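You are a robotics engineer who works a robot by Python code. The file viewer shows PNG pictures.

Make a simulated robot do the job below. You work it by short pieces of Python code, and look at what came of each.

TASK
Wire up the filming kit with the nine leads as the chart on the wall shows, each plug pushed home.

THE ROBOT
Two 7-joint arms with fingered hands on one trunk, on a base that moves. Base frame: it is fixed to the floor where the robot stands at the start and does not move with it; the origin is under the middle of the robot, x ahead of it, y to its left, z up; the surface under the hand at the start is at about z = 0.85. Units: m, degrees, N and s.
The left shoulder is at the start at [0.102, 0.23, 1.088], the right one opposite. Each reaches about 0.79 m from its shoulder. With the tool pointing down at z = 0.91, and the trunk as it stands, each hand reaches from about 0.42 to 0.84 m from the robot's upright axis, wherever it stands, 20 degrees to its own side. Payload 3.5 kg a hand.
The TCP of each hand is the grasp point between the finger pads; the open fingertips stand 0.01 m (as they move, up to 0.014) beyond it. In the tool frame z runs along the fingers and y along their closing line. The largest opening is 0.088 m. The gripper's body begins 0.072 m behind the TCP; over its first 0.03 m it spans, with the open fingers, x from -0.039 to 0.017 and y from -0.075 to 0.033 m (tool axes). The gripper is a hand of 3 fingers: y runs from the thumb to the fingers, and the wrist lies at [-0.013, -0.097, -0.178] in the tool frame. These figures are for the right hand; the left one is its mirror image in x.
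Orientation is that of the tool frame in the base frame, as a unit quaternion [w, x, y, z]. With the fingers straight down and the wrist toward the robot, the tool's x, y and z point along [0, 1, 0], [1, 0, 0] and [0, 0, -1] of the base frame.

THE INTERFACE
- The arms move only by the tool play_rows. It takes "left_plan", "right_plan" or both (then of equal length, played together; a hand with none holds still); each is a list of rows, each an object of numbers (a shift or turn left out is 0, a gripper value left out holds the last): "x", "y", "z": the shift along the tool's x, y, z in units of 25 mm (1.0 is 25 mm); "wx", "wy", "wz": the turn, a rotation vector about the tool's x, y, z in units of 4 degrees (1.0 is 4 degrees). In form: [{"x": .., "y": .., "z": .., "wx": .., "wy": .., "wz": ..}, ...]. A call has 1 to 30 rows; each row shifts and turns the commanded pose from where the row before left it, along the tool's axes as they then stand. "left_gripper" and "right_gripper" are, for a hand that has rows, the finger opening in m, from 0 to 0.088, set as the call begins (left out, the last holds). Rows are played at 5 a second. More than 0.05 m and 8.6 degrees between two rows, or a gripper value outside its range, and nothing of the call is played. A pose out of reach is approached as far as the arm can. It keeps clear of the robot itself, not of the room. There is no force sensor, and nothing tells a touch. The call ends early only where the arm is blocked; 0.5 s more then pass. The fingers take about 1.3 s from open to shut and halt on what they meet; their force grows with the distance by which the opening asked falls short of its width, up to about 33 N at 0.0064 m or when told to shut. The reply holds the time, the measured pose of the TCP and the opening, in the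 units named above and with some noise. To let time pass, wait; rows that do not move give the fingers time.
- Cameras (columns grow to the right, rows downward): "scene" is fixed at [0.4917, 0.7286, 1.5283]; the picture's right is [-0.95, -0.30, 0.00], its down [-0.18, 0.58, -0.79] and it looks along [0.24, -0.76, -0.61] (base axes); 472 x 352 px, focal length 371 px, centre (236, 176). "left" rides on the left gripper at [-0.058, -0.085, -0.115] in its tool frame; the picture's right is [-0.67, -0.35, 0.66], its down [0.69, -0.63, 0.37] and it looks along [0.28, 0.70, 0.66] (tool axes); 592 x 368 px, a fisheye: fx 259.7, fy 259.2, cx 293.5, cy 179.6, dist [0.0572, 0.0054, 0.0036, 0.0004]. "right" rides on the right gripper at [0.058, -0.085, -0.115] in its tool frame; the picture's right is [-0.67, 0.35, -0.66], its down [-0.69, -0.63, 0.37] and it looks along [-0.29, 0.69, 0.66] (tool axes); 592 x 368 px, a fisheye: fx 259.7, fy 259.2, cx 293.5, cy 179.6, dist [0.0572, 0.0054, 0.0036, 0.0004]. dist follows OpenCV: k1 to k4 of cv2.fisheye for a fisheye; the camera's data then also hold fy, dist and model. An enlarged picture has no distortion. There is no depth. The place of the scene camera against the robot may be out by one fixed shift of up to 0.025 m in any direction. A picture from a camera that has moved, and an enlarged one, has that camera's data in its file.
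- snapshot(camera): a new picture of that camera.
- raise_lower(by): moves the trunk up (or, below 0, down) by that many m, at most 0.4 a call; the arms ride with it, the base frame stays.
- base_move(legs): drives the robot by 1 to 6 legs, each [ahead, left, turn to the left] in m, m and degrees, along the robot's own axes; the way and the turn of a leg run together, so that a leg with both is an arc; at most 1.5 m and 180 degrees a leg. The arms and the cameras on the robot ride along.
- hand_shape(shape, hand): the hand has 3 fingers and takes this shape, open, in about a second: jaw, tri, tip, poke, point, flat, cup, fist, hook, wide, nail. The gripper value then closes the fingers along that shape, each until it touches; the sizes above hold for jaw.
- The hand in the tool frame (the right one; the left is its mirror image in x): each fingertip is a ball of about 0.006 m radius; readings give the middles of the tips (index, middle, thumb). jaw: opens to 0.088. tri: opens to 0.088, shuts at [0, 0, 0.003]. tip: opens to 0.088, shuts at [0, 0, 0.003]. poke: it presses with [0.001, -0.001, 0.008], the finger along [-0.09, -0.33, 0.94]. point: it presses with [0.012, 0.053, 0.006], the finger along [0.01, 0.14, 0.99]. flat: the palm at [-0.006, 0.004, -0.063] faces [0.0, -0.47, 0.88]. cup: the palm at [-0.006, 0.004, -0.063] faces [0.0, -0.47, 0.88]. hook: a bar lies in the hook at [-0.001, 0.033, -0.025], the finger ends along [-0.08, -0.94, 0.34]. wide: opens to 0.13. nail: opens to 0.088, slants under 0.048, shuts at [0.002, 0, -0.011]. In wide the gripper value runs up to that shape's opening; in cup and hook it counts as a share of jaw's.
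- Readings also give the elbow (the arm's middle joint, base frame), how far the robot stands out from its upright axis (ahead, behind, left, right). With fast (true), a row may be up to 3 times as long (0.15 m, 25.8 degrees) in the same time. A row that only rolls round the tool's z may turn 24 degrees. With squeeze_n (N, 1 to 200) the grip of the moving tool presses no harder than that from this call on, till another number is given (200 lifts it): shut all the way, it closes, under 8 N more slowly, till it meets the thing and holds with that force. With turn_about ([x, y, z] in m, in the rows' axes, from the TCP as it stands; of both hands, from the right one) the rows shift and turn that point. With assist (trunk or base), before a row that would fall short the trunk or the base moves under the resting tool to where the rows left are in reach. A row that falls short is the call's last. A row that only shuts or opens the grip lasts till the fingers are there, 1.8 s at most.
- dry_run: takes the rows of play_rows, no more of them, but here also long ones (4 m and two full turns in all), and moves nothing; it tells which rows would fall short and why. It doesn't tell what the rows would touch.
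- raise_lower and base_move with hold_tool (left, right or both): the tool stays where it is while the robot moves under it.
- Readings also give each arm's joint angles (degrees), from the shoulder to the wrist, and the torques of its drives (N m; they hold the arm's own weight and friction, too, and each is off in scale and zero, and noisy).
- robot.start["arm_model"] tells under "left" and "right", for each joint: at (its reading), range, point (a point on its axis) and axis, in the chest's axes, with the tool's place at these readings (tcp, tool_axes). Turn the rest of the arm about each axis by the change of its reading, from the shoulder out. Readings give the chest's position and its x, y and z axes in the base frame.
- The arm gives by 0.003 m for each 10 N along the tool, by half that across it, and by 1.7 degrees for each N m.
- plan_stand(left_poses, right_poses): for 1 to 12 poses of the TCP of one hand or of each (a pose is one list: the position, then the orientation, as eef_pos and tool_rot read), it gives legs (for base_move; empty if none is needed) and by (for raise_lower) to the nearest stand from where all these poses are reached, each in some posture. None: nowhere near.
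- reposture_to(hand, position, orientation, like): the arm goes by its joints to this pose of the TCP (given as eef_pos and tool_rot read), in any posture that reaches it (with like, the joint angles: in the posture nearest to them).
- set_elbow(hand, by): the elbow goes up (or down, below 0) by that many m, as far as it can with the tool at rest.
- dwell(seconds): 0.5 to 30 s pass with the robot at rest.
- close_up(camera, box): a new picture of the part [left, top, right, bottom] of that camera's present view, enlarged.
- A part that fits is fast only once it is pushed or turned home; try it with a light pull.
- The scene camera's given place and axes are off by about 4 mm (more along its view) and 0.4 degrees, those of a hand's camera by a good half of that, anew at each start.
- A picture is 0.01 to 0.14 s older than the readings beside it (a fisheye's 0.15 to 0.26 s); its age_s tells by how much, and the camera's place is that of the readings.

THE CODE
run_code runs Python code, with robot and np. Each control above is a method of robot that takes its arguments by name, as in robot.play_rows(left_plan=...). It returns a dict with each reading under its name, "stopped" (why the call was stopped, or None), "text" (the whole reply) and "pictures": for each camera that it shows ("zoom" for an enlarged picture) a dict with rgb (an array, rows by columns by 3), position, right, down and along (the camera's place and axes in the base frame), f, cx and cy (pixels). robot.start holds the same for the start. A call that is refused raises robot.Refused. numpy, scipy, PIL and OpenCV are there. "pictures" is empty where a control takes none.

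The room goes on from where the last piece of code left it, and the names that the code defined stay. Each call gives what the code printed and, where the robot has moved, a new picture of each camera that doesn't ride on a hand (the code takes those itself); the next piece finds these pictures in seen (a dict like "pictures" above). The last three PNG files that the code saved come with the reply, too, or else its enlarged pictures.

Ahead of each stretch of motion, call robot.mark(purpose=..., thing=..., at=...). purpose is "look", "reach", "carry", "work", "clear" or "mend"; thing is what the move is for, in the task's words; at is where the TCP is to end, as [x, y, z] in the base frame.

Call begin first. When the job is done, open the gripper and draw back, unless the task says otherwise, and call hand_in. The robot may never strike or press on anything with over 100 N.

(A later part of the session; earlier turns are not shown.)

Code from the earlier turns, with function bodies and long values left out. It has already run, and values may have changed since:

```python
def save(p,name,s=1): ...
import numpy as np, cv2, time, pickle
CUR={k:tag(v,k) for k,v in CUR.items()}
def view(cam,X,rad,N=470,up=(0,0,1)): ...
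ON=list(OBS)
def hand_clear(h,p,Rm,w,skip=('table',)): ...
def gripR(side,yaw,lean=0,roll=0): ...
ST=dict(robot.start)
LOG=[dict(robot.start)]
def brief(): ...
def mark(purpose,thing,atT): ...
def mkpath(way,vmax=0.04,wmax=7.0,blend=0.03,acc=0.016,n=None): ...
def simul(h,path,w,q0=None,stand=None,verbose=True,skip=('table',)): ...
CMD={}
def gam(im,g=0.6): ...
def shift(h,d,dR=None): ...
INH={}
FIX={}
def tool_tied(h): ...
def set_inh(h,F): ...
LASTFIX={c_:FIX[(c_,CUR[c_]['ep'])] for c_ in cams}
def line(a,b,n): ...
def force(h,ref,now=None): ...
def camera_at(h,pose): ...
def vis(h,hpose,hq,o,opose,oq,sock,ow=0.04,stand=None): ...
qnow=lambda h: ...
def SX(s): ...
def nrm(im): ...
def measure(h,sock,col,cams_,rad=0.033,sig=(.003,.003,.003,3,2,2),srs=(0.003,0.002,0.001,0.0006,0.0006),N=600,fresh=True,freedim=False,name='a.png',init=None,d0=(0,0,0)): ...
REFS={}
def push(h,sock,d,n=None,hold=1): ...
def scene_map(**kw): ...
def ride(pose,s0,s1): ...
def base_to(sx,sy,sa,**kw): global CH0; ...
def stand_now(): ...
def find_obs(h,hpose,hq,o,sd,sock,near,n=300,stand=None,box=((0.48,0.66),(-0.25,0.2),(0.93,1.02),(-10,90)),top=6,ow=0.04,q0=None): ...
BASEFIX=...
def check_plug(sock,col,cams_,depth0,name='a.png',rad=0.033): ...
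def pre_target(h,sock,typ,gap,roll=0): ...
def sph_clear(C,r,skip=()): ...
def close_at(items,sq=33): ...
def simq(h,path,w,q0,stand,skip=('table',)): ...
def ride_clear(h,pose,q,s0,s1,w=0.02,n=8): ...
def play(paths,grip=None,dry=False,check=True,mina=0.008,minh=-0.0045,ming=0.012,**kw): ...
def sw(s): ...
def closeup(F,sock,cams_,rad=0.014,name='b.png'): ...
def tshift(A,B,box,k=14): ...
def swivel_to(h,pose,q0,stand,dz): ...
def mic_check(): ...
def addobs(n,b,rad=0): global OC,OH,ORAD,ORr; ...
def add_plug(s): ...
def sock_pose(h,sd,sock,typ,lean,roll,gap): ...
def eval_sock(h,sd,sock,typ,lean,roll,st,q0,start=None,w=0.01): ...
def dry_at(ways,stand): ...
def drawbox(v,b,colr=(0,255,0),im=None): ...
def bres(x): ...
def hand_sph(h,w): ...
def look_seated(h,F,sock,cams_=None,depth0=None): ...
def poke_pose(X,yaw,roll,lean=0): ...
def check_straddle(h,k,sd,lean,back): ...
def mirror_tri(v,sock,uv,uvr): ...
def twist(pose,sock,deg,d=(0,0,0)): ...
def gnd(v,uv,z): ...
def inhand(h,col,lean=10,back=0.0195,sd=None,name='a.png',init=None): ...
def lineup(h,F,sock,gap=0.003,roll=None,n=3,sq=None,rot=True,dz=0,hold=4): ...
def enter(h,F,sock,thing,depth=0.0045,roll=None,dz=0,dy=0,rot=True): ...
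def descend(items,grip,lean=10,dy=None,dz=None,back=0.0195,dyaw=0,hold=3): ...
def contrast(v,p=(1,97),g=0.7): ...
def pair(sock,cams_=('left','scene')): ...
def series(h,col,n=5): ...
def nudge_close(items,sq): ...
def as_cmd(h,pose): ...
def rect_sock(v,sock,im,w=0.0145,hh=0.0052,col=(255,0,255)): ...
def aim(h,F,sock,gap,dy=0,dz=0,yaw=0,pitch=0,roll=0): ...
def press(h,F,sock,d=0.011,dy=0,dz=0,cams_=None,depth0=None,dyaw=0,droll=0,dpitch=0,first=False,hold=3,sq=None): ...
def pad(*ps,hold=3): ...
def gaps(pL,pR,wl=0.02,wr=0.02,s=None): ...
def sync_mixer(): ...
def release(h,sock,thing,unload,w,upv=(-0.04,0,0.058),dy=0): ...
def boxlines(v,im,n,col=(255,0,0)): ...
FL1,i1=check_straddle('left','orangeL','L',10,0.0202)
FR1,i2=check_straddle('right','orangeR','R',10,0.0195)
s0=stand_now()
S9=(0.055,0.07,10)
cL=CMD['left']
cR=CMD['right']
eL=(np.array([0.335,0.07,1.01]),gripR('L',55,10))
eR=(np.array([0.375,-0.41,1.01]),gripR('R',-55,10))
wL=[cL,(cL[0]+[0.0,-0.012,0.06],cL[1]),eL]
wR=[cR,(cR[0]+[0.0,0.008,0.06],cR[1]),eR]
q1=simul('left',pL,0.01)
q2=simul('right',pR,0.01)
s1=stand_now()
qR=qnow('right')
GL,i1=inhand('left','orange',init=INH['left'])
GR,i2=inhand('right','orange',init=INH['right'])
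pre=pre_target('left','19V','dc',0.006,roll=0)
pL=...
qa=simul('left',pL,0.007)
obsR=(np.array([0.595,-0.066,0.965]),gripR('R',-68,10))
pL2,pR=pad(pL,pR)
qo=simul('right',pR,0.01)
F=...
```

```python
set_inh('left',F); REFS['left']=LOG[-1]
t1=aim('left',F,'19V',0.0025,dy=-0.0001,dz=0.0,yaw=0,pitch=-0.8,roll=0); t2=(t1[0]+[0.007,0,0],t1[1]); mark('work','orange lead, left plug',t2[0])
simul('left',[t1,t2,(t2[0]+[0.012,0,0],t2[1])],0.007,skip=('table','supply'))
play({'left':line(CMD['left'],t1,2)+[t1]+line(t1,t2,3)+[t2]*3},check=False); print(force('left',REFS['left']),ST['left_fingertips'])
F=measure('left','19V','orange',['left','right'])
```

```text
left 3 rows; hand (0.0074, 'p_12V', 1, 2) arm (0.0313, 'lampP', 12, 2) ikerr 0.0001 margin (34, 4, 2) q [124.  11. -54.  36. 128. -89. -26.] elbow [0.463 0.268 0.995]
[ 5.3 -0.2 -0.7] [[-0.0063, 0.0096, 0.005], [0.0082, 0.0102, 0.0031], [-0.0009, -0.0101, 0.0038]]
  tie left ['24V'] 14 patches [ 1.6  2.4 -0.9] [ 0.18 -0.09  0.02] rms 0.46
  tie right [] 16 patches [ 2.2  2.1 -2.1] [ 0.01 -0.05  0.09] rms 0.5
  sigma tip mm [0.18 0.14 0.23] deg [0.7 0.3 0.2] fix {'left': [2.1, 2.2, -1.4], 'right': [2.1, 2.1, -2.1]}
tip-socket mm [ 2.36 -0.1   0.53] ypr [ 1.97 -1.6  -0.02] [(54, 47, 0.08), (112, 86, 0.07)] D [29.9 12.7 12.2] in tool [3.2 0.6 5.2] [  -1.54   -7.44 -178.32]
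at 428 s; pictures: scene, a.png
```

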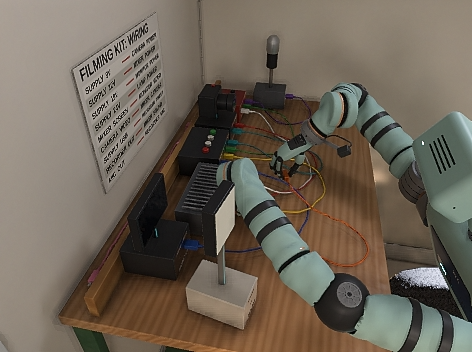

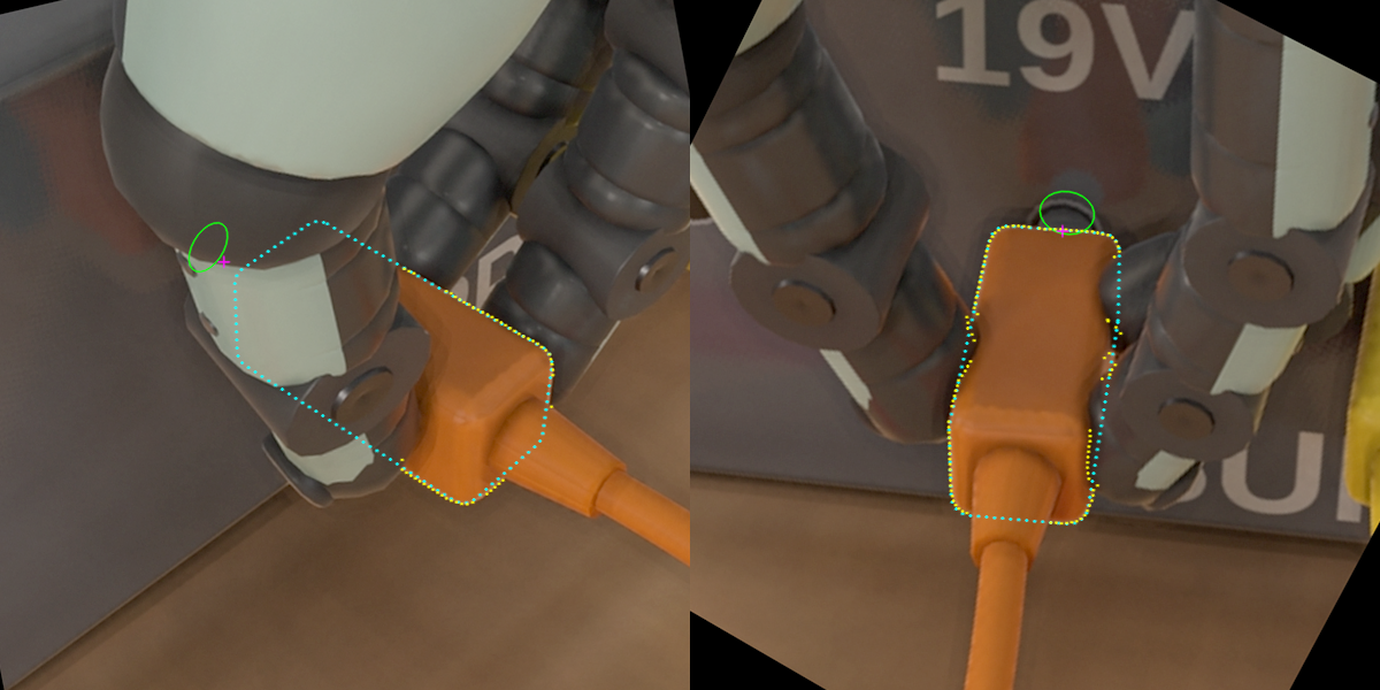

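```python
G=press('left',F,'19V',0.0112,dy=0.001,dz=0.0004,cams_=['left','right'],first=True,sq=19,hold=4,depth0=0.008)
```

```text
force [11.1 -0.1 -0. ] w 0.0059 [[-0.0052, 0.0089, 0.0042], [0.0097, 0.0095, 0.0025], [-0.0035, -0.011, 0.0023]]
  tie left ['24V'] 14 patches [-0.6  2.2 -0.7] [ 0.15 -0.07  0.02] rms 0.48
  tie right ['24V'] 28 patches [ 2.9  2.2 -1.6] [-0.06 -0.11  0.13] rms 0.28
tip-socket mm [ 8.25  0.15 -0.16] ypr [ 2.15  2.   -0.78] [(66, 57, 0.08), (87, 58, 0.11)] D [29.9 12.7 12.2] in tool [-0.   0.1  5.7] [  -2.02  -11.02 -179.09]
at 431 s; pictures: scene, a.png
```

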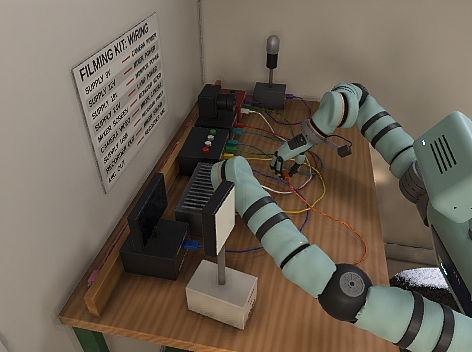

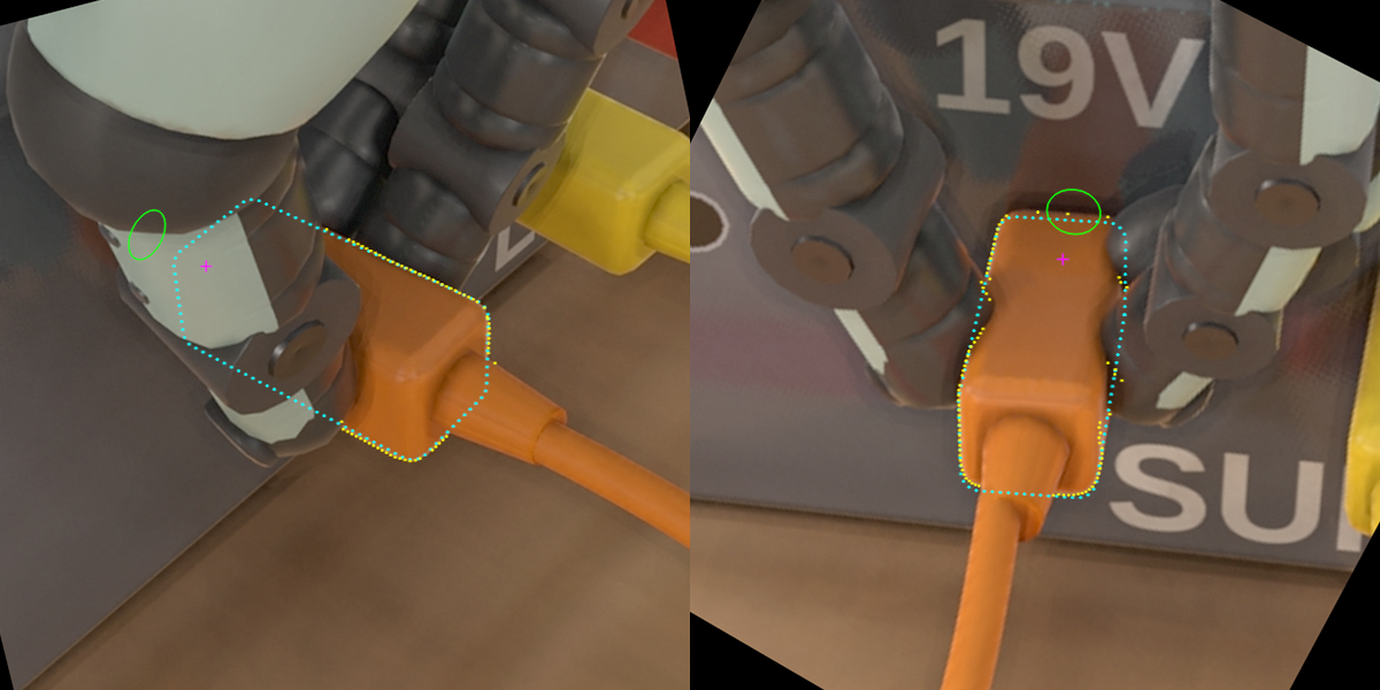

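```python
G=press('left',G,'19V',0.002,dy=0.0003,dz=-0.0007,cams_=['left','right'],hold=4,depth0=0.009)
```

```text
force [13.2 -0.8 -1.2] w 0.0058 [[-0.0089, 0.0081, 0.0038], [0.0077, 0.0094, 0.0032], [-0.0022, -0.0107, 0.0024]]
  tie left ['24V'] 15 patches [1.3 2.2 0.2] [ 0.16 -0.11  0.03] rms 0.54
  tie right ['24V'] 23 patches [ 3.4  2.6 -2. ] [-0.08 -0.09  0.14] rms 0.27
tip-socket mm [ 8.33 -0.22 -0.11] ypr [-2.3   1.31  0.7 ] [(77, 69, 0.11), (86, 67, 0.06)] D [29.9 12.7 12.2] in tool [-2.2 -0.5  5.4] [   2.75  -10.37 -178.29]
at 433 s; pictures: scene, a.png
```

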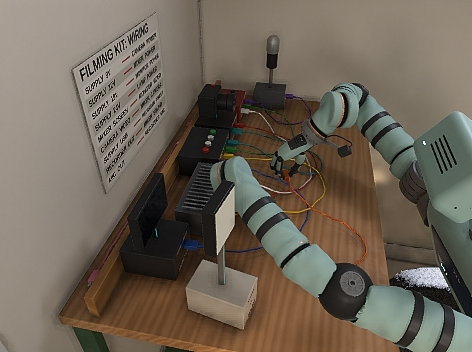

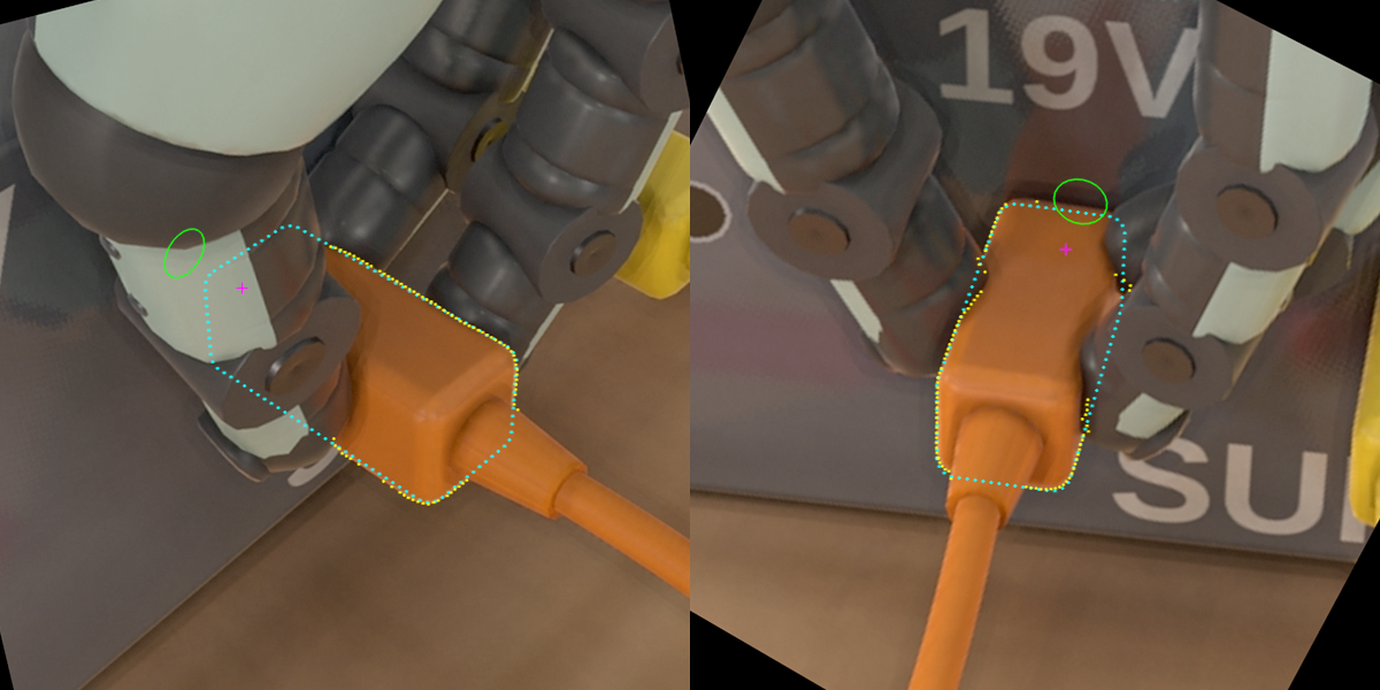

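```python
push('left','19V',-0.0078,n=3,hold=2)
release('left','19V','orange lead, left plug',0,0.022,upv=(-0.035,0.0,0.058))
G=check_plug('19V','orange',['left','right'],0.0087); add_plug('19V')
save(np.hstack([contrast(view(c_,SX('19V')-[0.008,0.02,0],0.045,N=700),(0.5,99.5),0.7) for c_ in ('left','right')]),'b.png',1)
```

```text
force [ 1.1  0.1 -0.4] err [ 1.1 -1.  -0.3]
left 9 rows; hand (0.0036, 'p_12V', 1, 0) arm (0.0296, 'lampP', 13, 0) ikerr 0.0002 margin (34, 5, 5) q [127.  19. -54.  52. 130. -91. -12.] elbow [0.465 0.302 1.019]
  tie left ['24V'] 24 patches [ 1.1  2.3 -1.3] [ 0.18 -0.05  0.12] rms 0.39
  tie right ['24V'] 29 patches [ 2.3  1.3 -2.8] [-0.01 -0.06  0.08] rms 0.21
tip-socket mm [ 8.55 -0.17  0.46] ypr [-0.25 -2.3   0.84] [(143, 137, 0.09), (146, 141, 0.05)] D [29.9 12.7 12.2] in tool [ 39.5 126.9  67.6] [ 112.7    -1.56 -169.69]
at 437 s; pictures: scene, a.png, b.png
```

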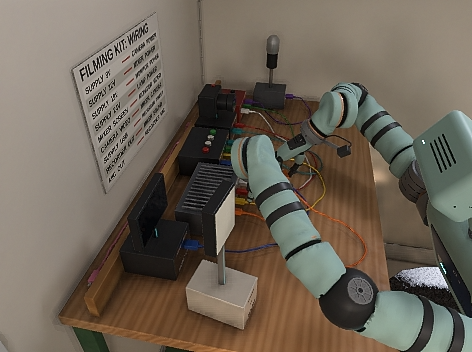

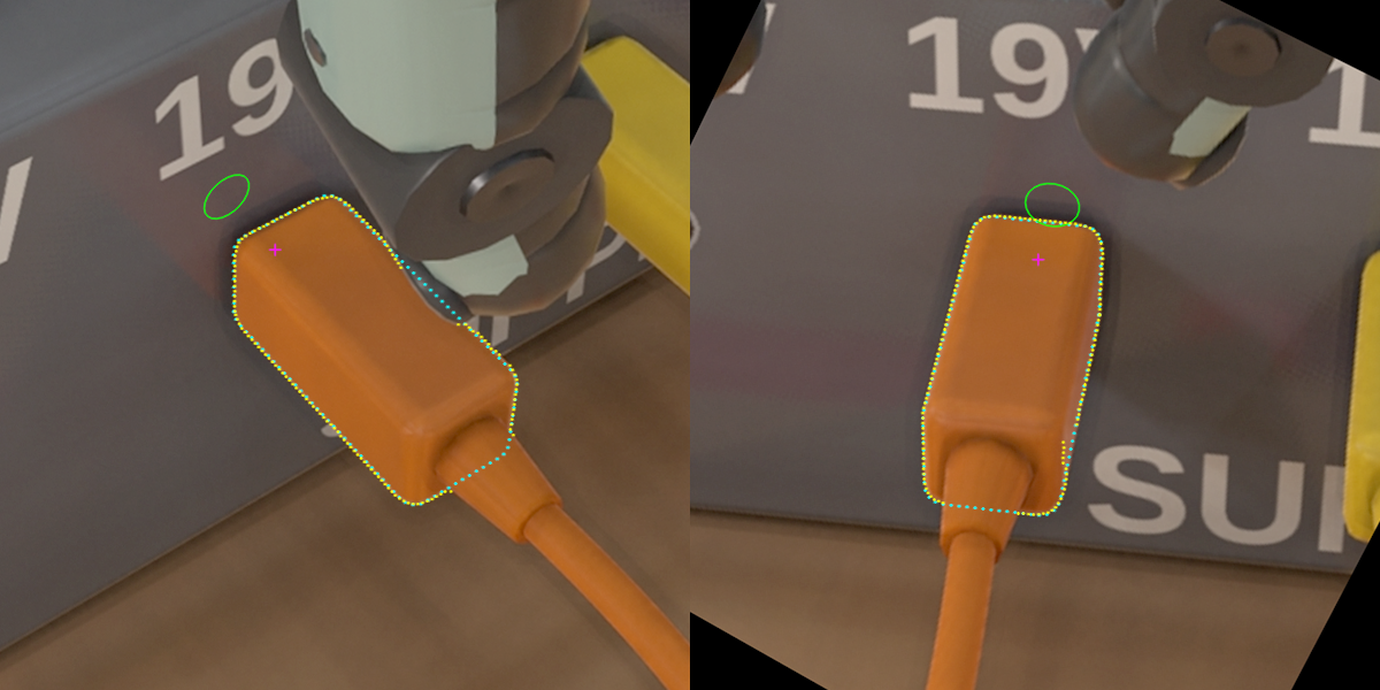

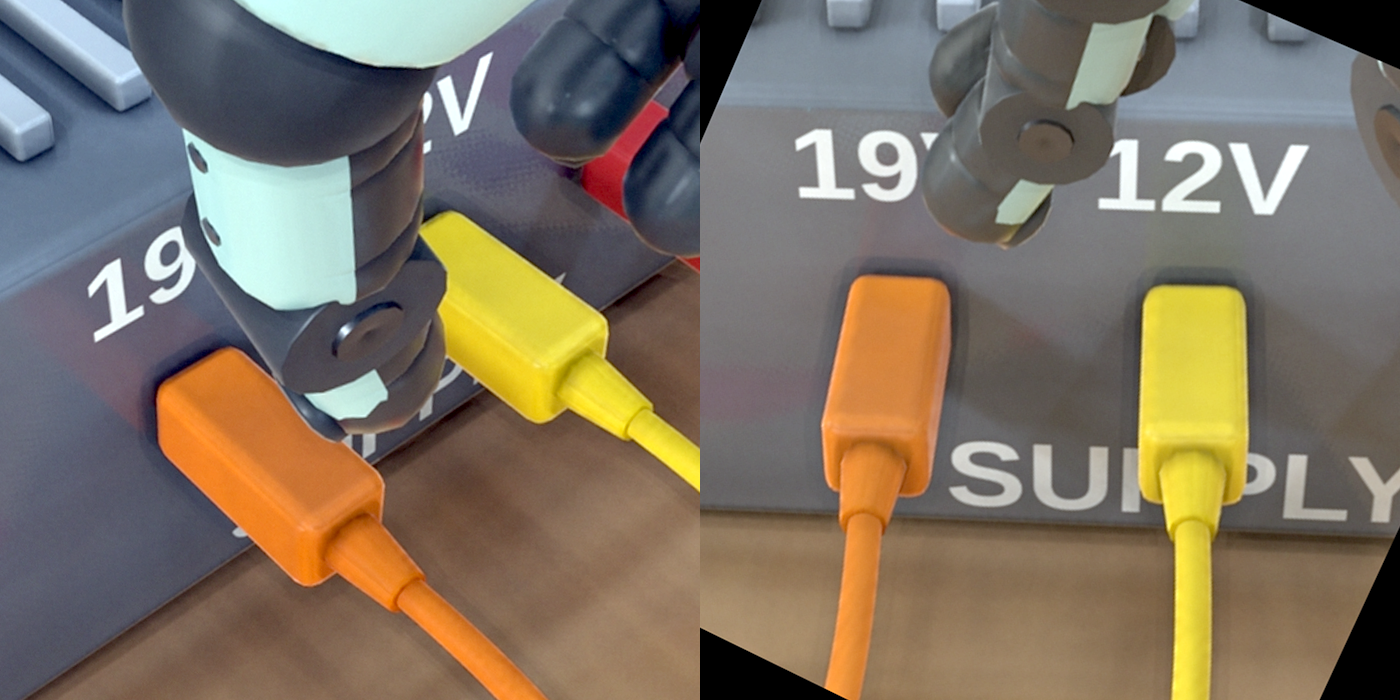

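```python
GR,i2=inhand('right','orange',init=INH['right']); s1=stand_now(); qL=qnow('left'); qR=qnow('right')
pre=pre_target('right','monPOWER','dc',0.0045,roll=10); cR=CMD['right']; print(pre[0])
wR=[cR,(np.array([0.66,0.03,0.985]),gripR('R',-25,11)),(pre[0]+[-0.016,-0.012,0.07],pre[1]),(pre[0]+[-0.003,0,0.025],pre[1]),pre]
pR=mkpath(wR,vmax=0.03,blend=0.02); qa=simul('right',pR,0.007)
def ray_clear(a,b,skip):
    P=a+(b-a)*np.linspace(0.0,0.93,60)[:,None]; return sph_clear(P,np.zeros(len(P)),[n for n in ON if n not in skip]) if False else min(sph_clear(P[i:i+1],np.zeros(1),skip)[0] for i in range(len(P)))
out=find_obs('right',pre,qa,'left','L','monPOWER',np.array([.6,.15,.98]),n=2500,stand=s1,box=((0.5,0.72),(0.1,0.42),(0.94,1.05),(-40,100)),q0=qL,ow=0.03,top=0)
res_=[]
for sc,pose,yaw,vv in out:
    oc=camera_at('left',pose)[0]; rc=min(ray_clear(oc,SX('monPOWER')-[d,0,0],('table','monB')) for d in (0.003,0.015,0.03))
    res_.append((min(rc,0.004)+min(min(vv['other']),0.004)-0.01*vv['dist'],rc,pose,yaw,vv))
res_.sort(key=lambda t:-t[0])
for t in res_[:10]: print(round(t[0],4),t[1],t[2][0].round(3),t[3],t[4])
```

```text
right [(65, 65, 0.05)] nominal [-3.2 -4.1  3.6] [-178.91  -13.03  179.87] in tool [-3.9 -3.5  4.7] [-179.62  -11.28 -179.84] w 0.0078
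[0.7611 0.1763 0.8949]
right 16 rows; hand (0.0024, 'lampB', 3, 15) arm (0.0291, 'table', 6, 15) ikerr 0.0001 margin (19, 4, 0) q [104.  36. -36.  61. 114. -88. -15.] elbow [ 0.553 -0.131  0.932]
0.0049 0.0246 [0.625 0.187 0.946] 86 {'scene': [0.0062, 0.0015], 'other': [0.0065, 0.0054], 'px': [285.0, 127.0], 'dist': np.float64(0.31), 'graze': 57, 'elev': 31}
0.0048 0.0267 [0.641 0.118 0.963] 32 {'scene': [0.0062, 0.0015], 'other': [0.0062, 0.0045], 'px': [263.0, 305.0], 'dist': np.float64(0.32), 'graze': 56, 'elev': 34}
0.0048 0.0259 [0.635 0.111 0.941] 36 {'scene': [0.0062, 0.0015], 'other': [0.004, 0.0042], 'px': [243.0, 300.0], 'dist': np.float64(0.32), 'graze': 60, 'elev': 29}
0.0046 0.0262 [0.597 0.208 0.957] 88 {'scene': [0.0062, 0.0015], 'other': [0.0069, 0.0049], 'px': [295.0, 103.0], 'dist': np.float64(0.34), 'graze': 58, 'elev': 31}
0.0045 0.0243 [0.595 0.178 0.963] 87 {'scene': [0.0062, 0.0015], 'other': [0.006, 0.005], 'px': [285.0, 125.0], 'dist': np.float64(0.35), 'graze': 57, 'elev': 31}
0.0045 0.0246 [0.59  0.186 0.969] 92 {'scene': [0.0062, 0.0015], 'other': [0.0066, 0.0054], 'px': [297.0, 111.0], 'dist': np.float64(0.35), 'graze': 56, 'elev': 32}
0.0045 0.024 [0.587 0.179 0.953] 88 {'scene': [0.0062, 0.0015], 'other': [0.0052, 0.0046], 'px': [279.0, 118.0], 'dist': np.float64(0.35), 'graze': 58, 'elev': 29}
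0.0045 0.0229 [0.647 0.155 1.007] 99 {'scene': [0.0062, 0.0015], 'other': [0.0038, 0.0051], 'px': [329.0, 151.0], 'dist': np.float64(0.33), 'graze': 42, 'elev': 42}
0.0044 0.0249 [0.621 0.165 1.01 ] 85 {'scene': [0.0062, 0.0015], 'other': [0.0085, 0.0072], 'px': [311.0, 157.0], 'dist': np.float64(0.36), 'graze': 48, 'elev': 39}
0.0043 0.0253 [0.595 0.173 0.987] 81 {'scene': [0.0062, 0.0015], 'other': [0.0079, 0.006], 'px': [289.0, 148.0], 'dist': np.float64(0.37), 'graze': 55, 'elev': 33}
at 437 s; pictures: 2266_zoom.png
```

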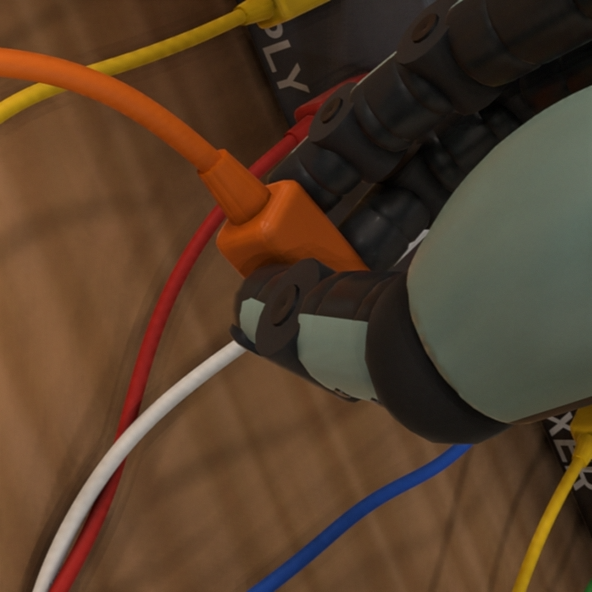

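```python
obsL=(np.array([0.585,0.195,0.967]),gripR('L',88,10))
pL=mkpath([CMD['left'],(np.array([0.60,0.12,0.975]),gripR('L',45,10)),obsL]); ql=simul('left',pL,0.022)
pR2=[cR]*4+pR; pL,pR2=pad(pL,pR2); print(gaps(pL,pR2,0.022,0.01),vis('right',pre,qa,'left',obsL,ql,'monPOWER',0.022))
print([hand_clear('right',*p,0.007,('table',))[0] for p in pR])
mark('carry','orange lead, right plug',pre[0]); play({'right':pR2,'left':pL},dry=True)
```

```text
left 15 rows; hand (0.0449, 'lampP', 41, 1) arm (0.0398, 'lampP', 14, 1) ikerr 0.0002 margin (20, 1, 13) q [ 150.   54.  -89.  107.  120. -100.  100.] elbow [0.374 0.444 1.142]
[0.022, 0.025, 0.034, 0.048, 0.057, 0.06, 0.062, 0.064, 0.064, 0.065, 0.067, 0.067, 0.07, 0.073, 0.076, 0.083, 0.091, 0.095, 0.101, 0.105, 0.105, 0.105, 0.105] {'scene': [0.0062, 0.0015], 'other': [0.0074, 0.0054], 'px': [293.0, 111.0], 'dist': np.float64(0.36), 'graze': 58, 'elev': 31}
[0.0976, 0.0935, 0.0896, 0.0864, 0.0817, 0.0759, 0.0708, 0.0604, 0.0508, 0.0456, 0.0507, 0.0502, 0.0338, 0.0151, 0.0047, 0.0024]
DRY ok
at 437 s; pictures: scene
```

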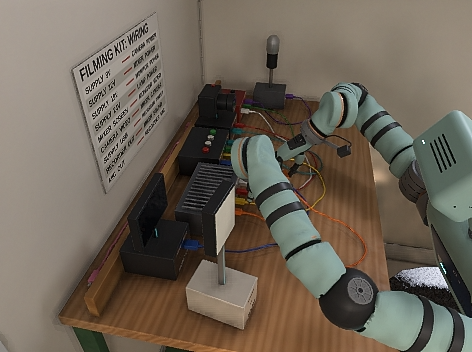

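```python
pre2=(pre[0]+[-0.001,-0.001,0.012],pre[1])
wR=[cR,(np.array([0.66,0.03,0.985]),gripR('R',-25,11)),(pre[0]+[-0.016,-0.012,0.07],pre[1]),(pre[0]+[-0.004,-0.001,0.03],pre[1]),pre2]
pR=mkpath(wR,vmax=0.03,blend=0.02); pL=mkpath([CMD['left'],(np.array([0.60,0.12,0.975]),gripR('L',45,10)),obsL]); pL,pR2=pad(pL,[cR]*4+pR)
play({'right':pR2,'left':pL}); brief()
LASTFIX['right']=BASEFIX['right'].copy(); LASTFIX['left']=BASEFIX['left'].copy(); LASTFIX['scene']=BASEFIX['scene'].copy()
F=measure('right','monPOWER','orange',['right','left','scene']); print(ST['right_fingertips'])
tp,tR=tool_tied('right'); print(hand_clear('right',tp,tR,0.007,('table',)))
v=view('scene',[0.75,0.2,0.91],0.06,N=700); save(gam(v['rgb'],0.7),'b.png',1)
```

```text
t 442.5 stand [ 0.056  0.064 10.13 ] chest [0.1431, 0.101, 0.9455]
  left [0.5856 0.1947 0.9664] w 0.0211 q [151.5, 54.3, -90.0, 107.3, 120.6, -99.0, 100.1] elbow [0.365 0.441 1.145]
  right [0.7602 0.1751 0.907 ] w 0.0079 q [105.4, 37.1, -36.3, 62.9, 114.6, -89.2, -13.1] elbow [ 0.549 -0.134  0.941]
  tie right [] 22 patches [ 1.   6.3 -1.7] [ 0.04 -0.06 -0.01] rms 0.14
  tie left [] 23 patches [ 0.8  2.5 -0.8] [0.05 0.01 0.07] rms 0.1
  tie scene ['monPOWER'] 31 patches [-0.  -0.9  2.3] [ 0.02 -0.05 -0.07] rms 0.36
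  sigma tip mm [0.09 0.13 0.14] deg [0.7 0.3 0.3] fix {'left': [1.0, 2.5, -0.9], 'right': [1.0, 6.3, -1.8], 'scene': [-0.0, -0.9, 2.2]}
tip-socket mm [-4.82 -0.64 13.57] ypr [-3.41 -2.24  8.52] [(70, 68, 0.08), (106, 87, 0.11), (27, 26, 0.11)] D [29.9 12.7 12.2] in tool [-4.3 -3.3  4.2] [-176.92   -8.48  177.92]
[[0.0046, 0.0095, 0.0044], [-0.0102, 0.0094, 0.0031], [0.0, -0.0109, 0.0025]]
(0.0068, 'lampB', 2)
at 443 s; pictures: scene, a.png, b.png
```

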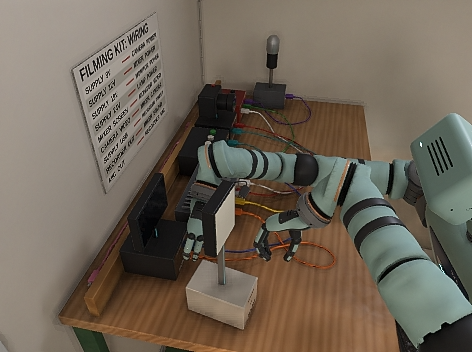

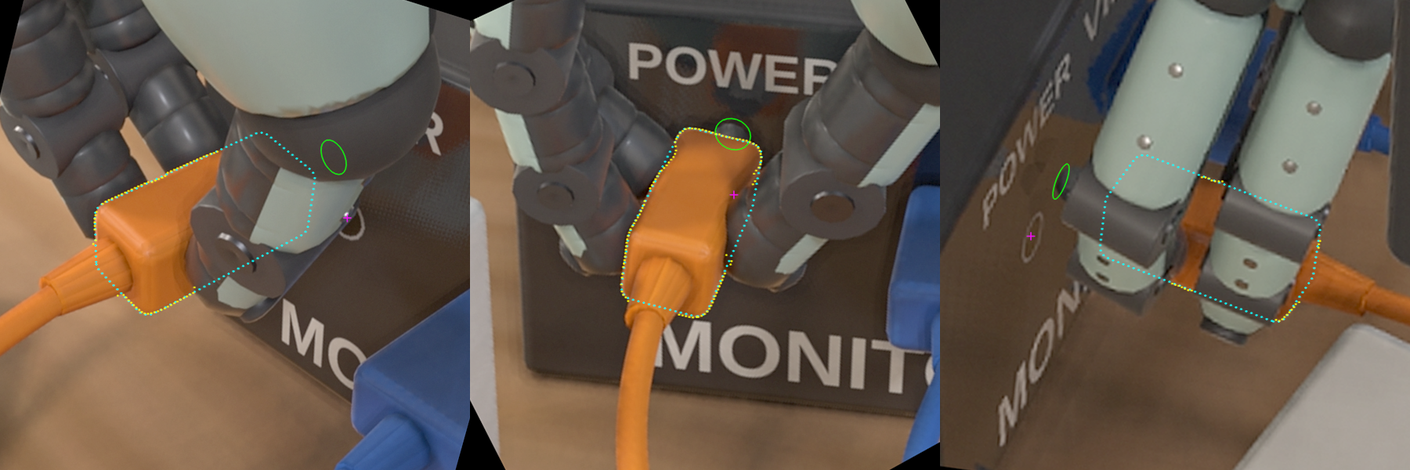

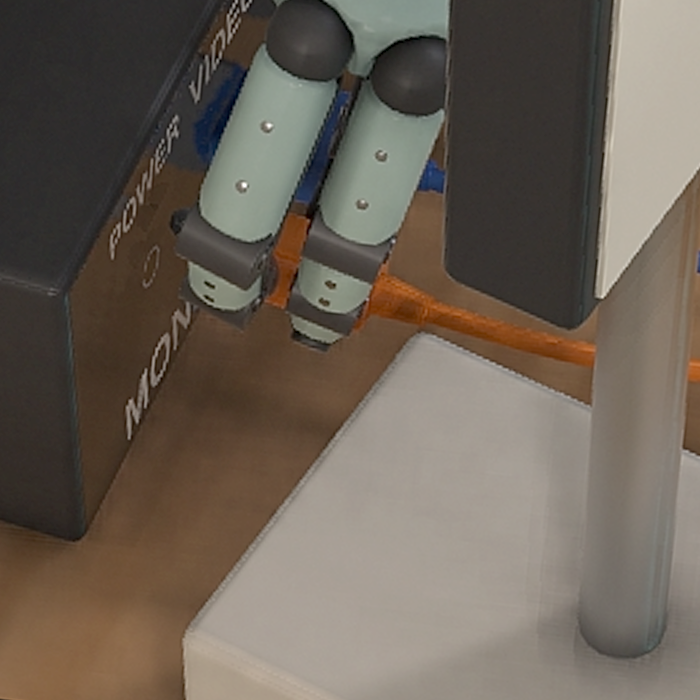

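```python
set_inh('right',F); t1=aim('right',F,'monPOWER',0.0028,yaw=-0.5,pitch=-1.0,roll=8.5)
play({'right':line(CMD['right'],t1,3)+[t1]*4},check=False); REFS['right']=LOG[-1]
F=measure('right','monPOWER','orange',['right','left','scene']); print(ST['right_fingertips'])
```

```text
tie right [] 17 patches [ 1.4  4.6 -1.8] [ 0.04 -0.05  0.01] rms 0.12
  tie left [] 15 patches [ 1.   1.4 -1.2] [0.04 0.   0.05] rms 0.12
  tie scene [] 27 patches [-0.3 -1.   2.2] [ 0.01 -0.04 -0.03] rms 0.09
  sigma tip mm [0.1  0.14 0.15] deg [0.6 0.3 0.3] fix {'left': [1.3, 1.5, -1.4], 'right': [1.4, 4.7, -1.9], 'scene': [-0.2, -1.3, 1.8]}
tip-socket mm [-2.26 -0.44 -0.03] ypr [-0.82 -1.39  8.14] [(74, 71, 0.1), (103, 85, 0.09), (23, 21, 0.16)] D [29.9 12.7 12.2] in tool [-4.4 -3.2  4.5] [-176.89   -8.07  177.83]
[[0.0046, 0.0095, 0.0044], [-0.0102, 0.0094, 0.0031], [0.0, -0.0109, 0.0025]]
at 444 s; pictures: scene, a.png
```

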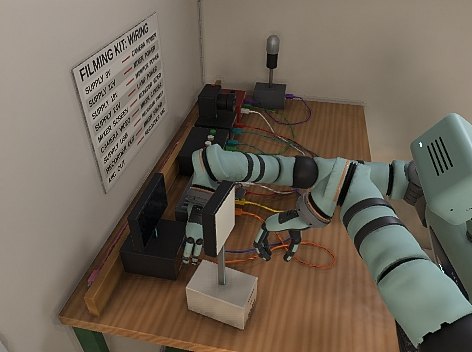

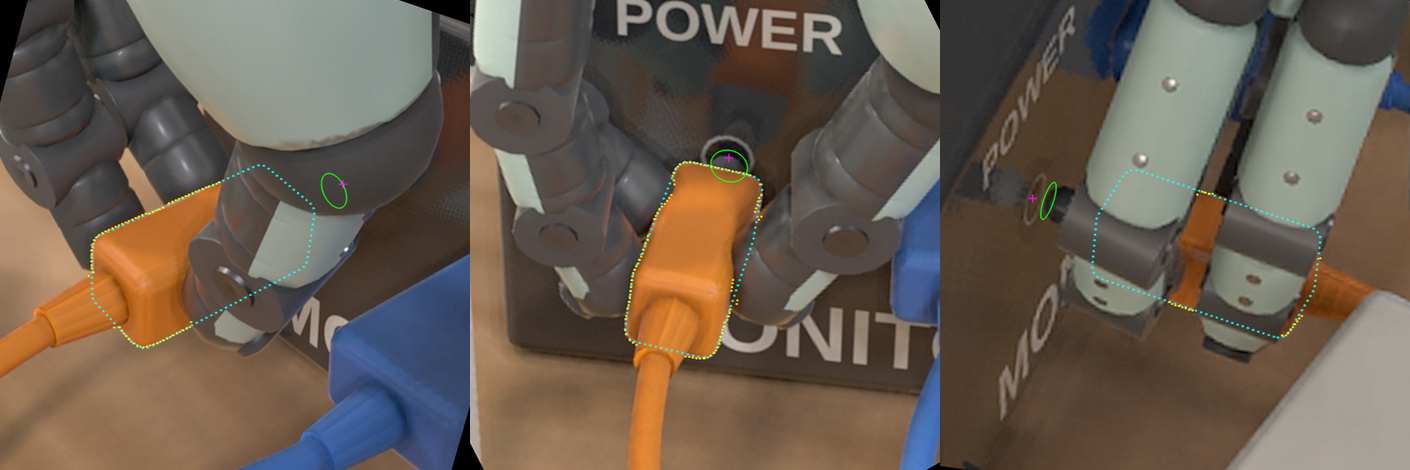

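```python
mark('work','orange lead, right plug',CMD['right'][0]+[0.012,0,0])
G=press('right',F,'monPOWER',0.009,dy=0.0002,dz=0.0002,cams_=['right','left','scene'],hold=3,depth0=0.005)
```

```text
force [ 5.2  0.2 -0.3] w 0.0072 [[0.0052, 0.0085, 0.0027], [-0.0091, 0.0086, 0.0029], [0.0012, -0.0093, 0.0018]]
  tie right [] 17 patches [ 1.7  4.4 -1.2] [ 0.06 -0.06 -0.  ] rms 0.13
  tie left [] 20 patches [ 1.2  1.5 -1.5] [0.05 0.   0.06] rms 0.11
  tie scene [] 17 patches [-0.2 -1.2  1.8] [ 0.01 -0.04 -0.03] rms 0.16
tip-socket mm [ 2.87 -0.06  0.28] ypr [-4.46 -0.04  7.43] [(74, 58, 0.12), (89, 79, 0.11), (37, 27, 0.2)] D [29.9 12.7 12.2] in tool [-3.4 -2.   4.3] [-172.94   -8.69  176.47]
at 446 s; pictures: scene, a.png
```

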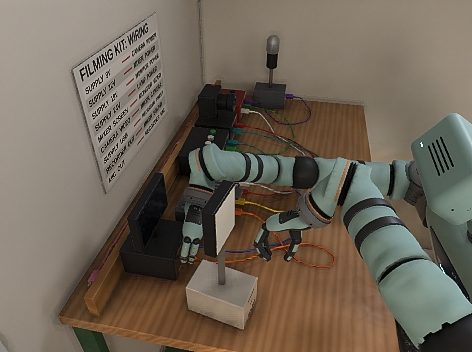

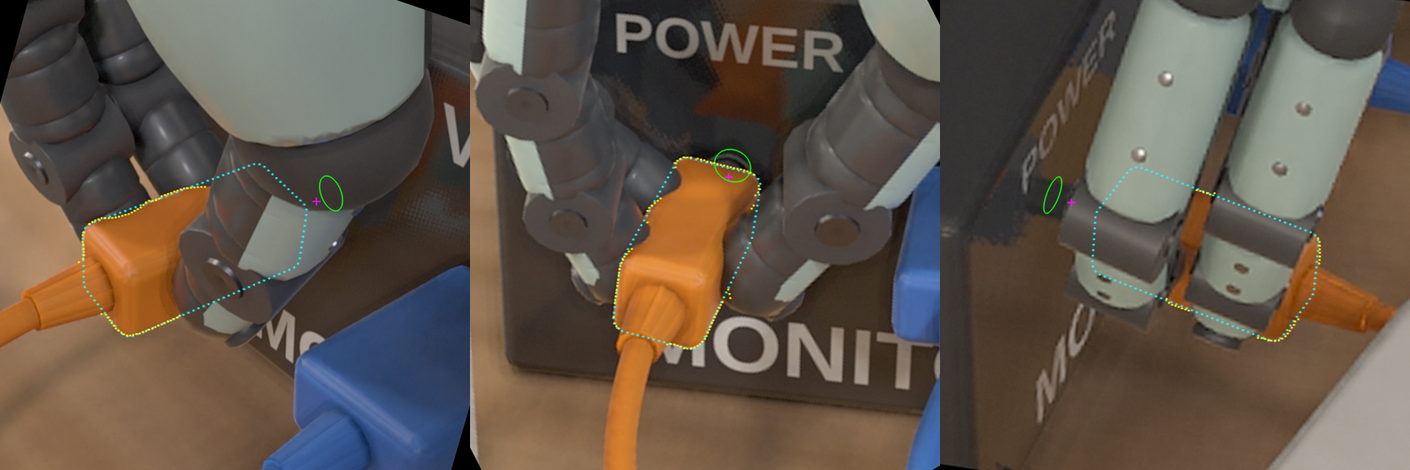

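```python
G=press('right',G,'monPOWER',0.0098,dy=-0.002,dz=-0.0003,dyaw=1.5,cams_=['right','left','scene'],first=True,sq=19,hold=4,depth0=0.0085)
```

```text
force [12.9  0.7  0.5] w 0.0065 [[0.0055, 0.009, 0.0043], [-0.0089, 0.01, 0.0033], [0.003, -0.0081, 0.0015]]
  tie right [] 13 patches [ 1.3  3.9 -1.2] [ 0.02 -0.04  0.02] rms 0.11
  tie left [] 20 patches [ 1.3  1.9 -0.8] [ 0.05 -0.04  0.06] rms 0.16
  tie scene [] 6 patches [ 0.2 -1.3  1. ] [-0.03 -0.01 -0.01] rms 0.11
tip-socket mm [ 8.69 -0.2   0.11] ypr [-2.34  1.34  5.04] [(75, 61, 0.11), (87, 77, 0.08), (46, 42, 0.12)] D [29.9 12.7 12.2] in tool [-0.9 -1.4  4.1] [-172.94   -9.79  173.94]
at 448 s; pictures: scene, a.png
```

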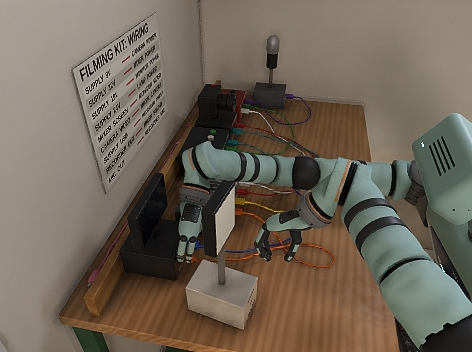

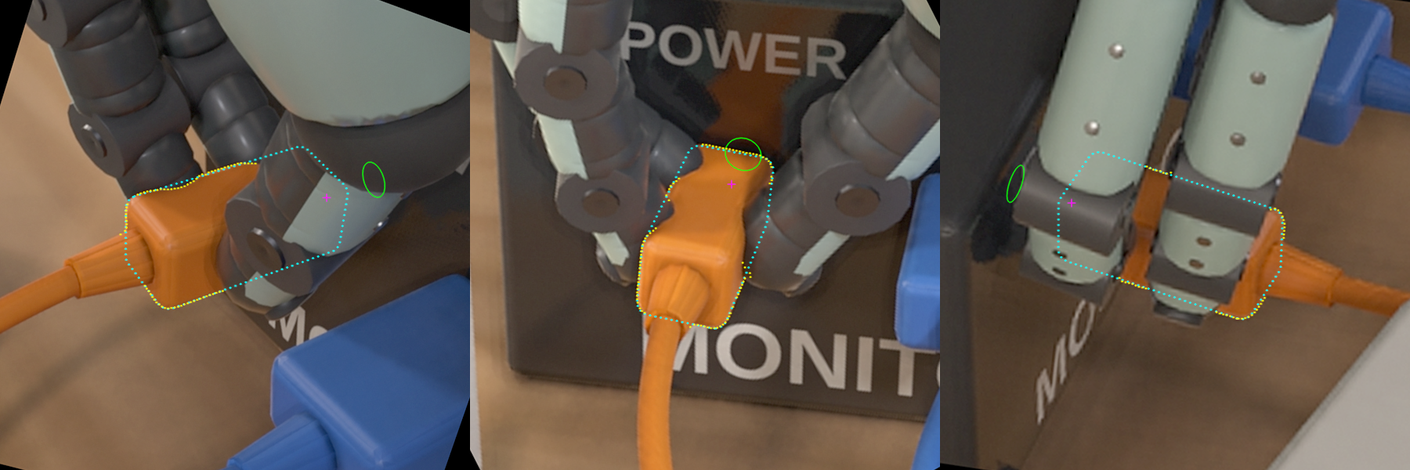

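```python
t=shift('right',[0.0008,-0.0007,-0.0003]); play({'right':[t]*2},check=False,minh=-0.008); print(force('right',REFS['right']))
push('right','monPOWER',-0.0076,n=3,hold=3)
G=look_seated('right',G,'monPOWER',['right','left','scene'],depth0=0.0088)
```

```text
[16.1  1.5  0.8]
force [-0.9 -0.1 -1.5] err [1.8 0.3 0.8]
  tie right [] 12 patches [ 1.8  5.6 -2.1] [ 0.05 -0.03  0.02] rms 0.15
  tie left [] 21 patches [ 1.3  0.6 -0.9] [ 0.05 -0.02  0.05] rms 0.16
  tie scene [] 7 patches [-0.3 -1.3  1.5] [-0.03 -0.01 -0.01] rms 0.1
tip-socket mm [8.78 0.61 0.33] ypr [ 3.46 -0.59  6.23] [(72, 58, 0.09), (96, 81, 0.12), (30, 22, 0.18)] D [29.9 12.7 12.2] in tool [-3.9 -1.4  4.4] [-179.54   -9.23  176.2 ]
at 450 s; pictures: scene, a.png
```

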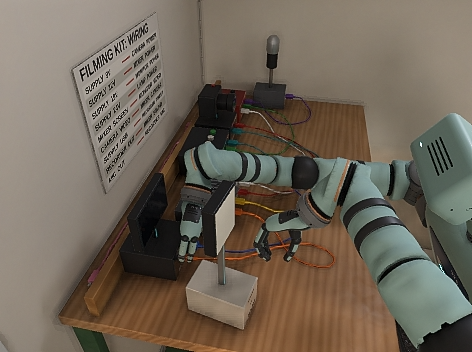

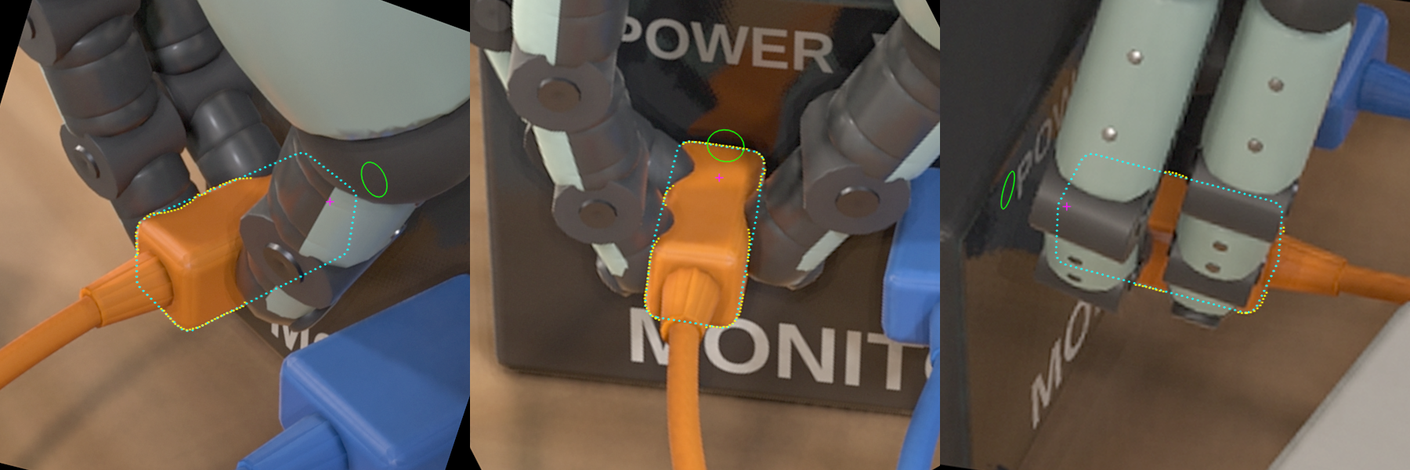

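```python
t=shift('right',[0.0,0.0018,0]); up=(t[0]+[-0.022,-0.02,0.08],t[1]); mark('clear','orange lead, right plug',up[0])
pR=[t,t]+mkpath([t,(t[0]+[-0.004,0,0.04],t[1]),up],vmax=0.03)+[up]*3; simul('right',pR,0.02)
play({'right':pR},{'right':0.02},minh=-0.008)
G=check_plug('monPOWER','orange',['right','left','scene'],0.0088); add_plug('monPOWER')
FIX[('scene',CUR['scene']['ep'])]=BASEFIX['scene'].copy(); save(scene_map(),'b.png',1)
```

```text
right 10 rows; hand (-0.0026, 'p_monVIDEO', 25, 0) arm (0.0369, 'table', 2, 0) ikerr 0.0001 margin (38, 5, 6) q [ 113.   38.  -34.   54.  126. -101.  -14.] elbow [ 0.552 -0.127  0.982]
  tie right [] 27 patches [ 0.4  4.3 -1.9] [ 0.03 -0.08  0.1 ] rms 0.15
  tie left [] 31 patches [ 1.   0.7 -0.9] [ 0.05 -0.01  0.07] rms 0.15
  tie scene [] 30 patches [-0.7 -1.7  2. ] [ 0.01 -0.02  0.03] rms 0.13
tip-socket mm [8.49 0.04 0.29] ypr [ 0.09 -0.14  2.51] [(144, 143, 0.08), (124, 120, 0.07), (138, 136, 0.14)] D [29.9 12.7 12.2] in tool [-13.5   2.4  89. ] [-175.85   -8.91  171.89]
at 452 s; pictures: scene, a.png, b.png
```

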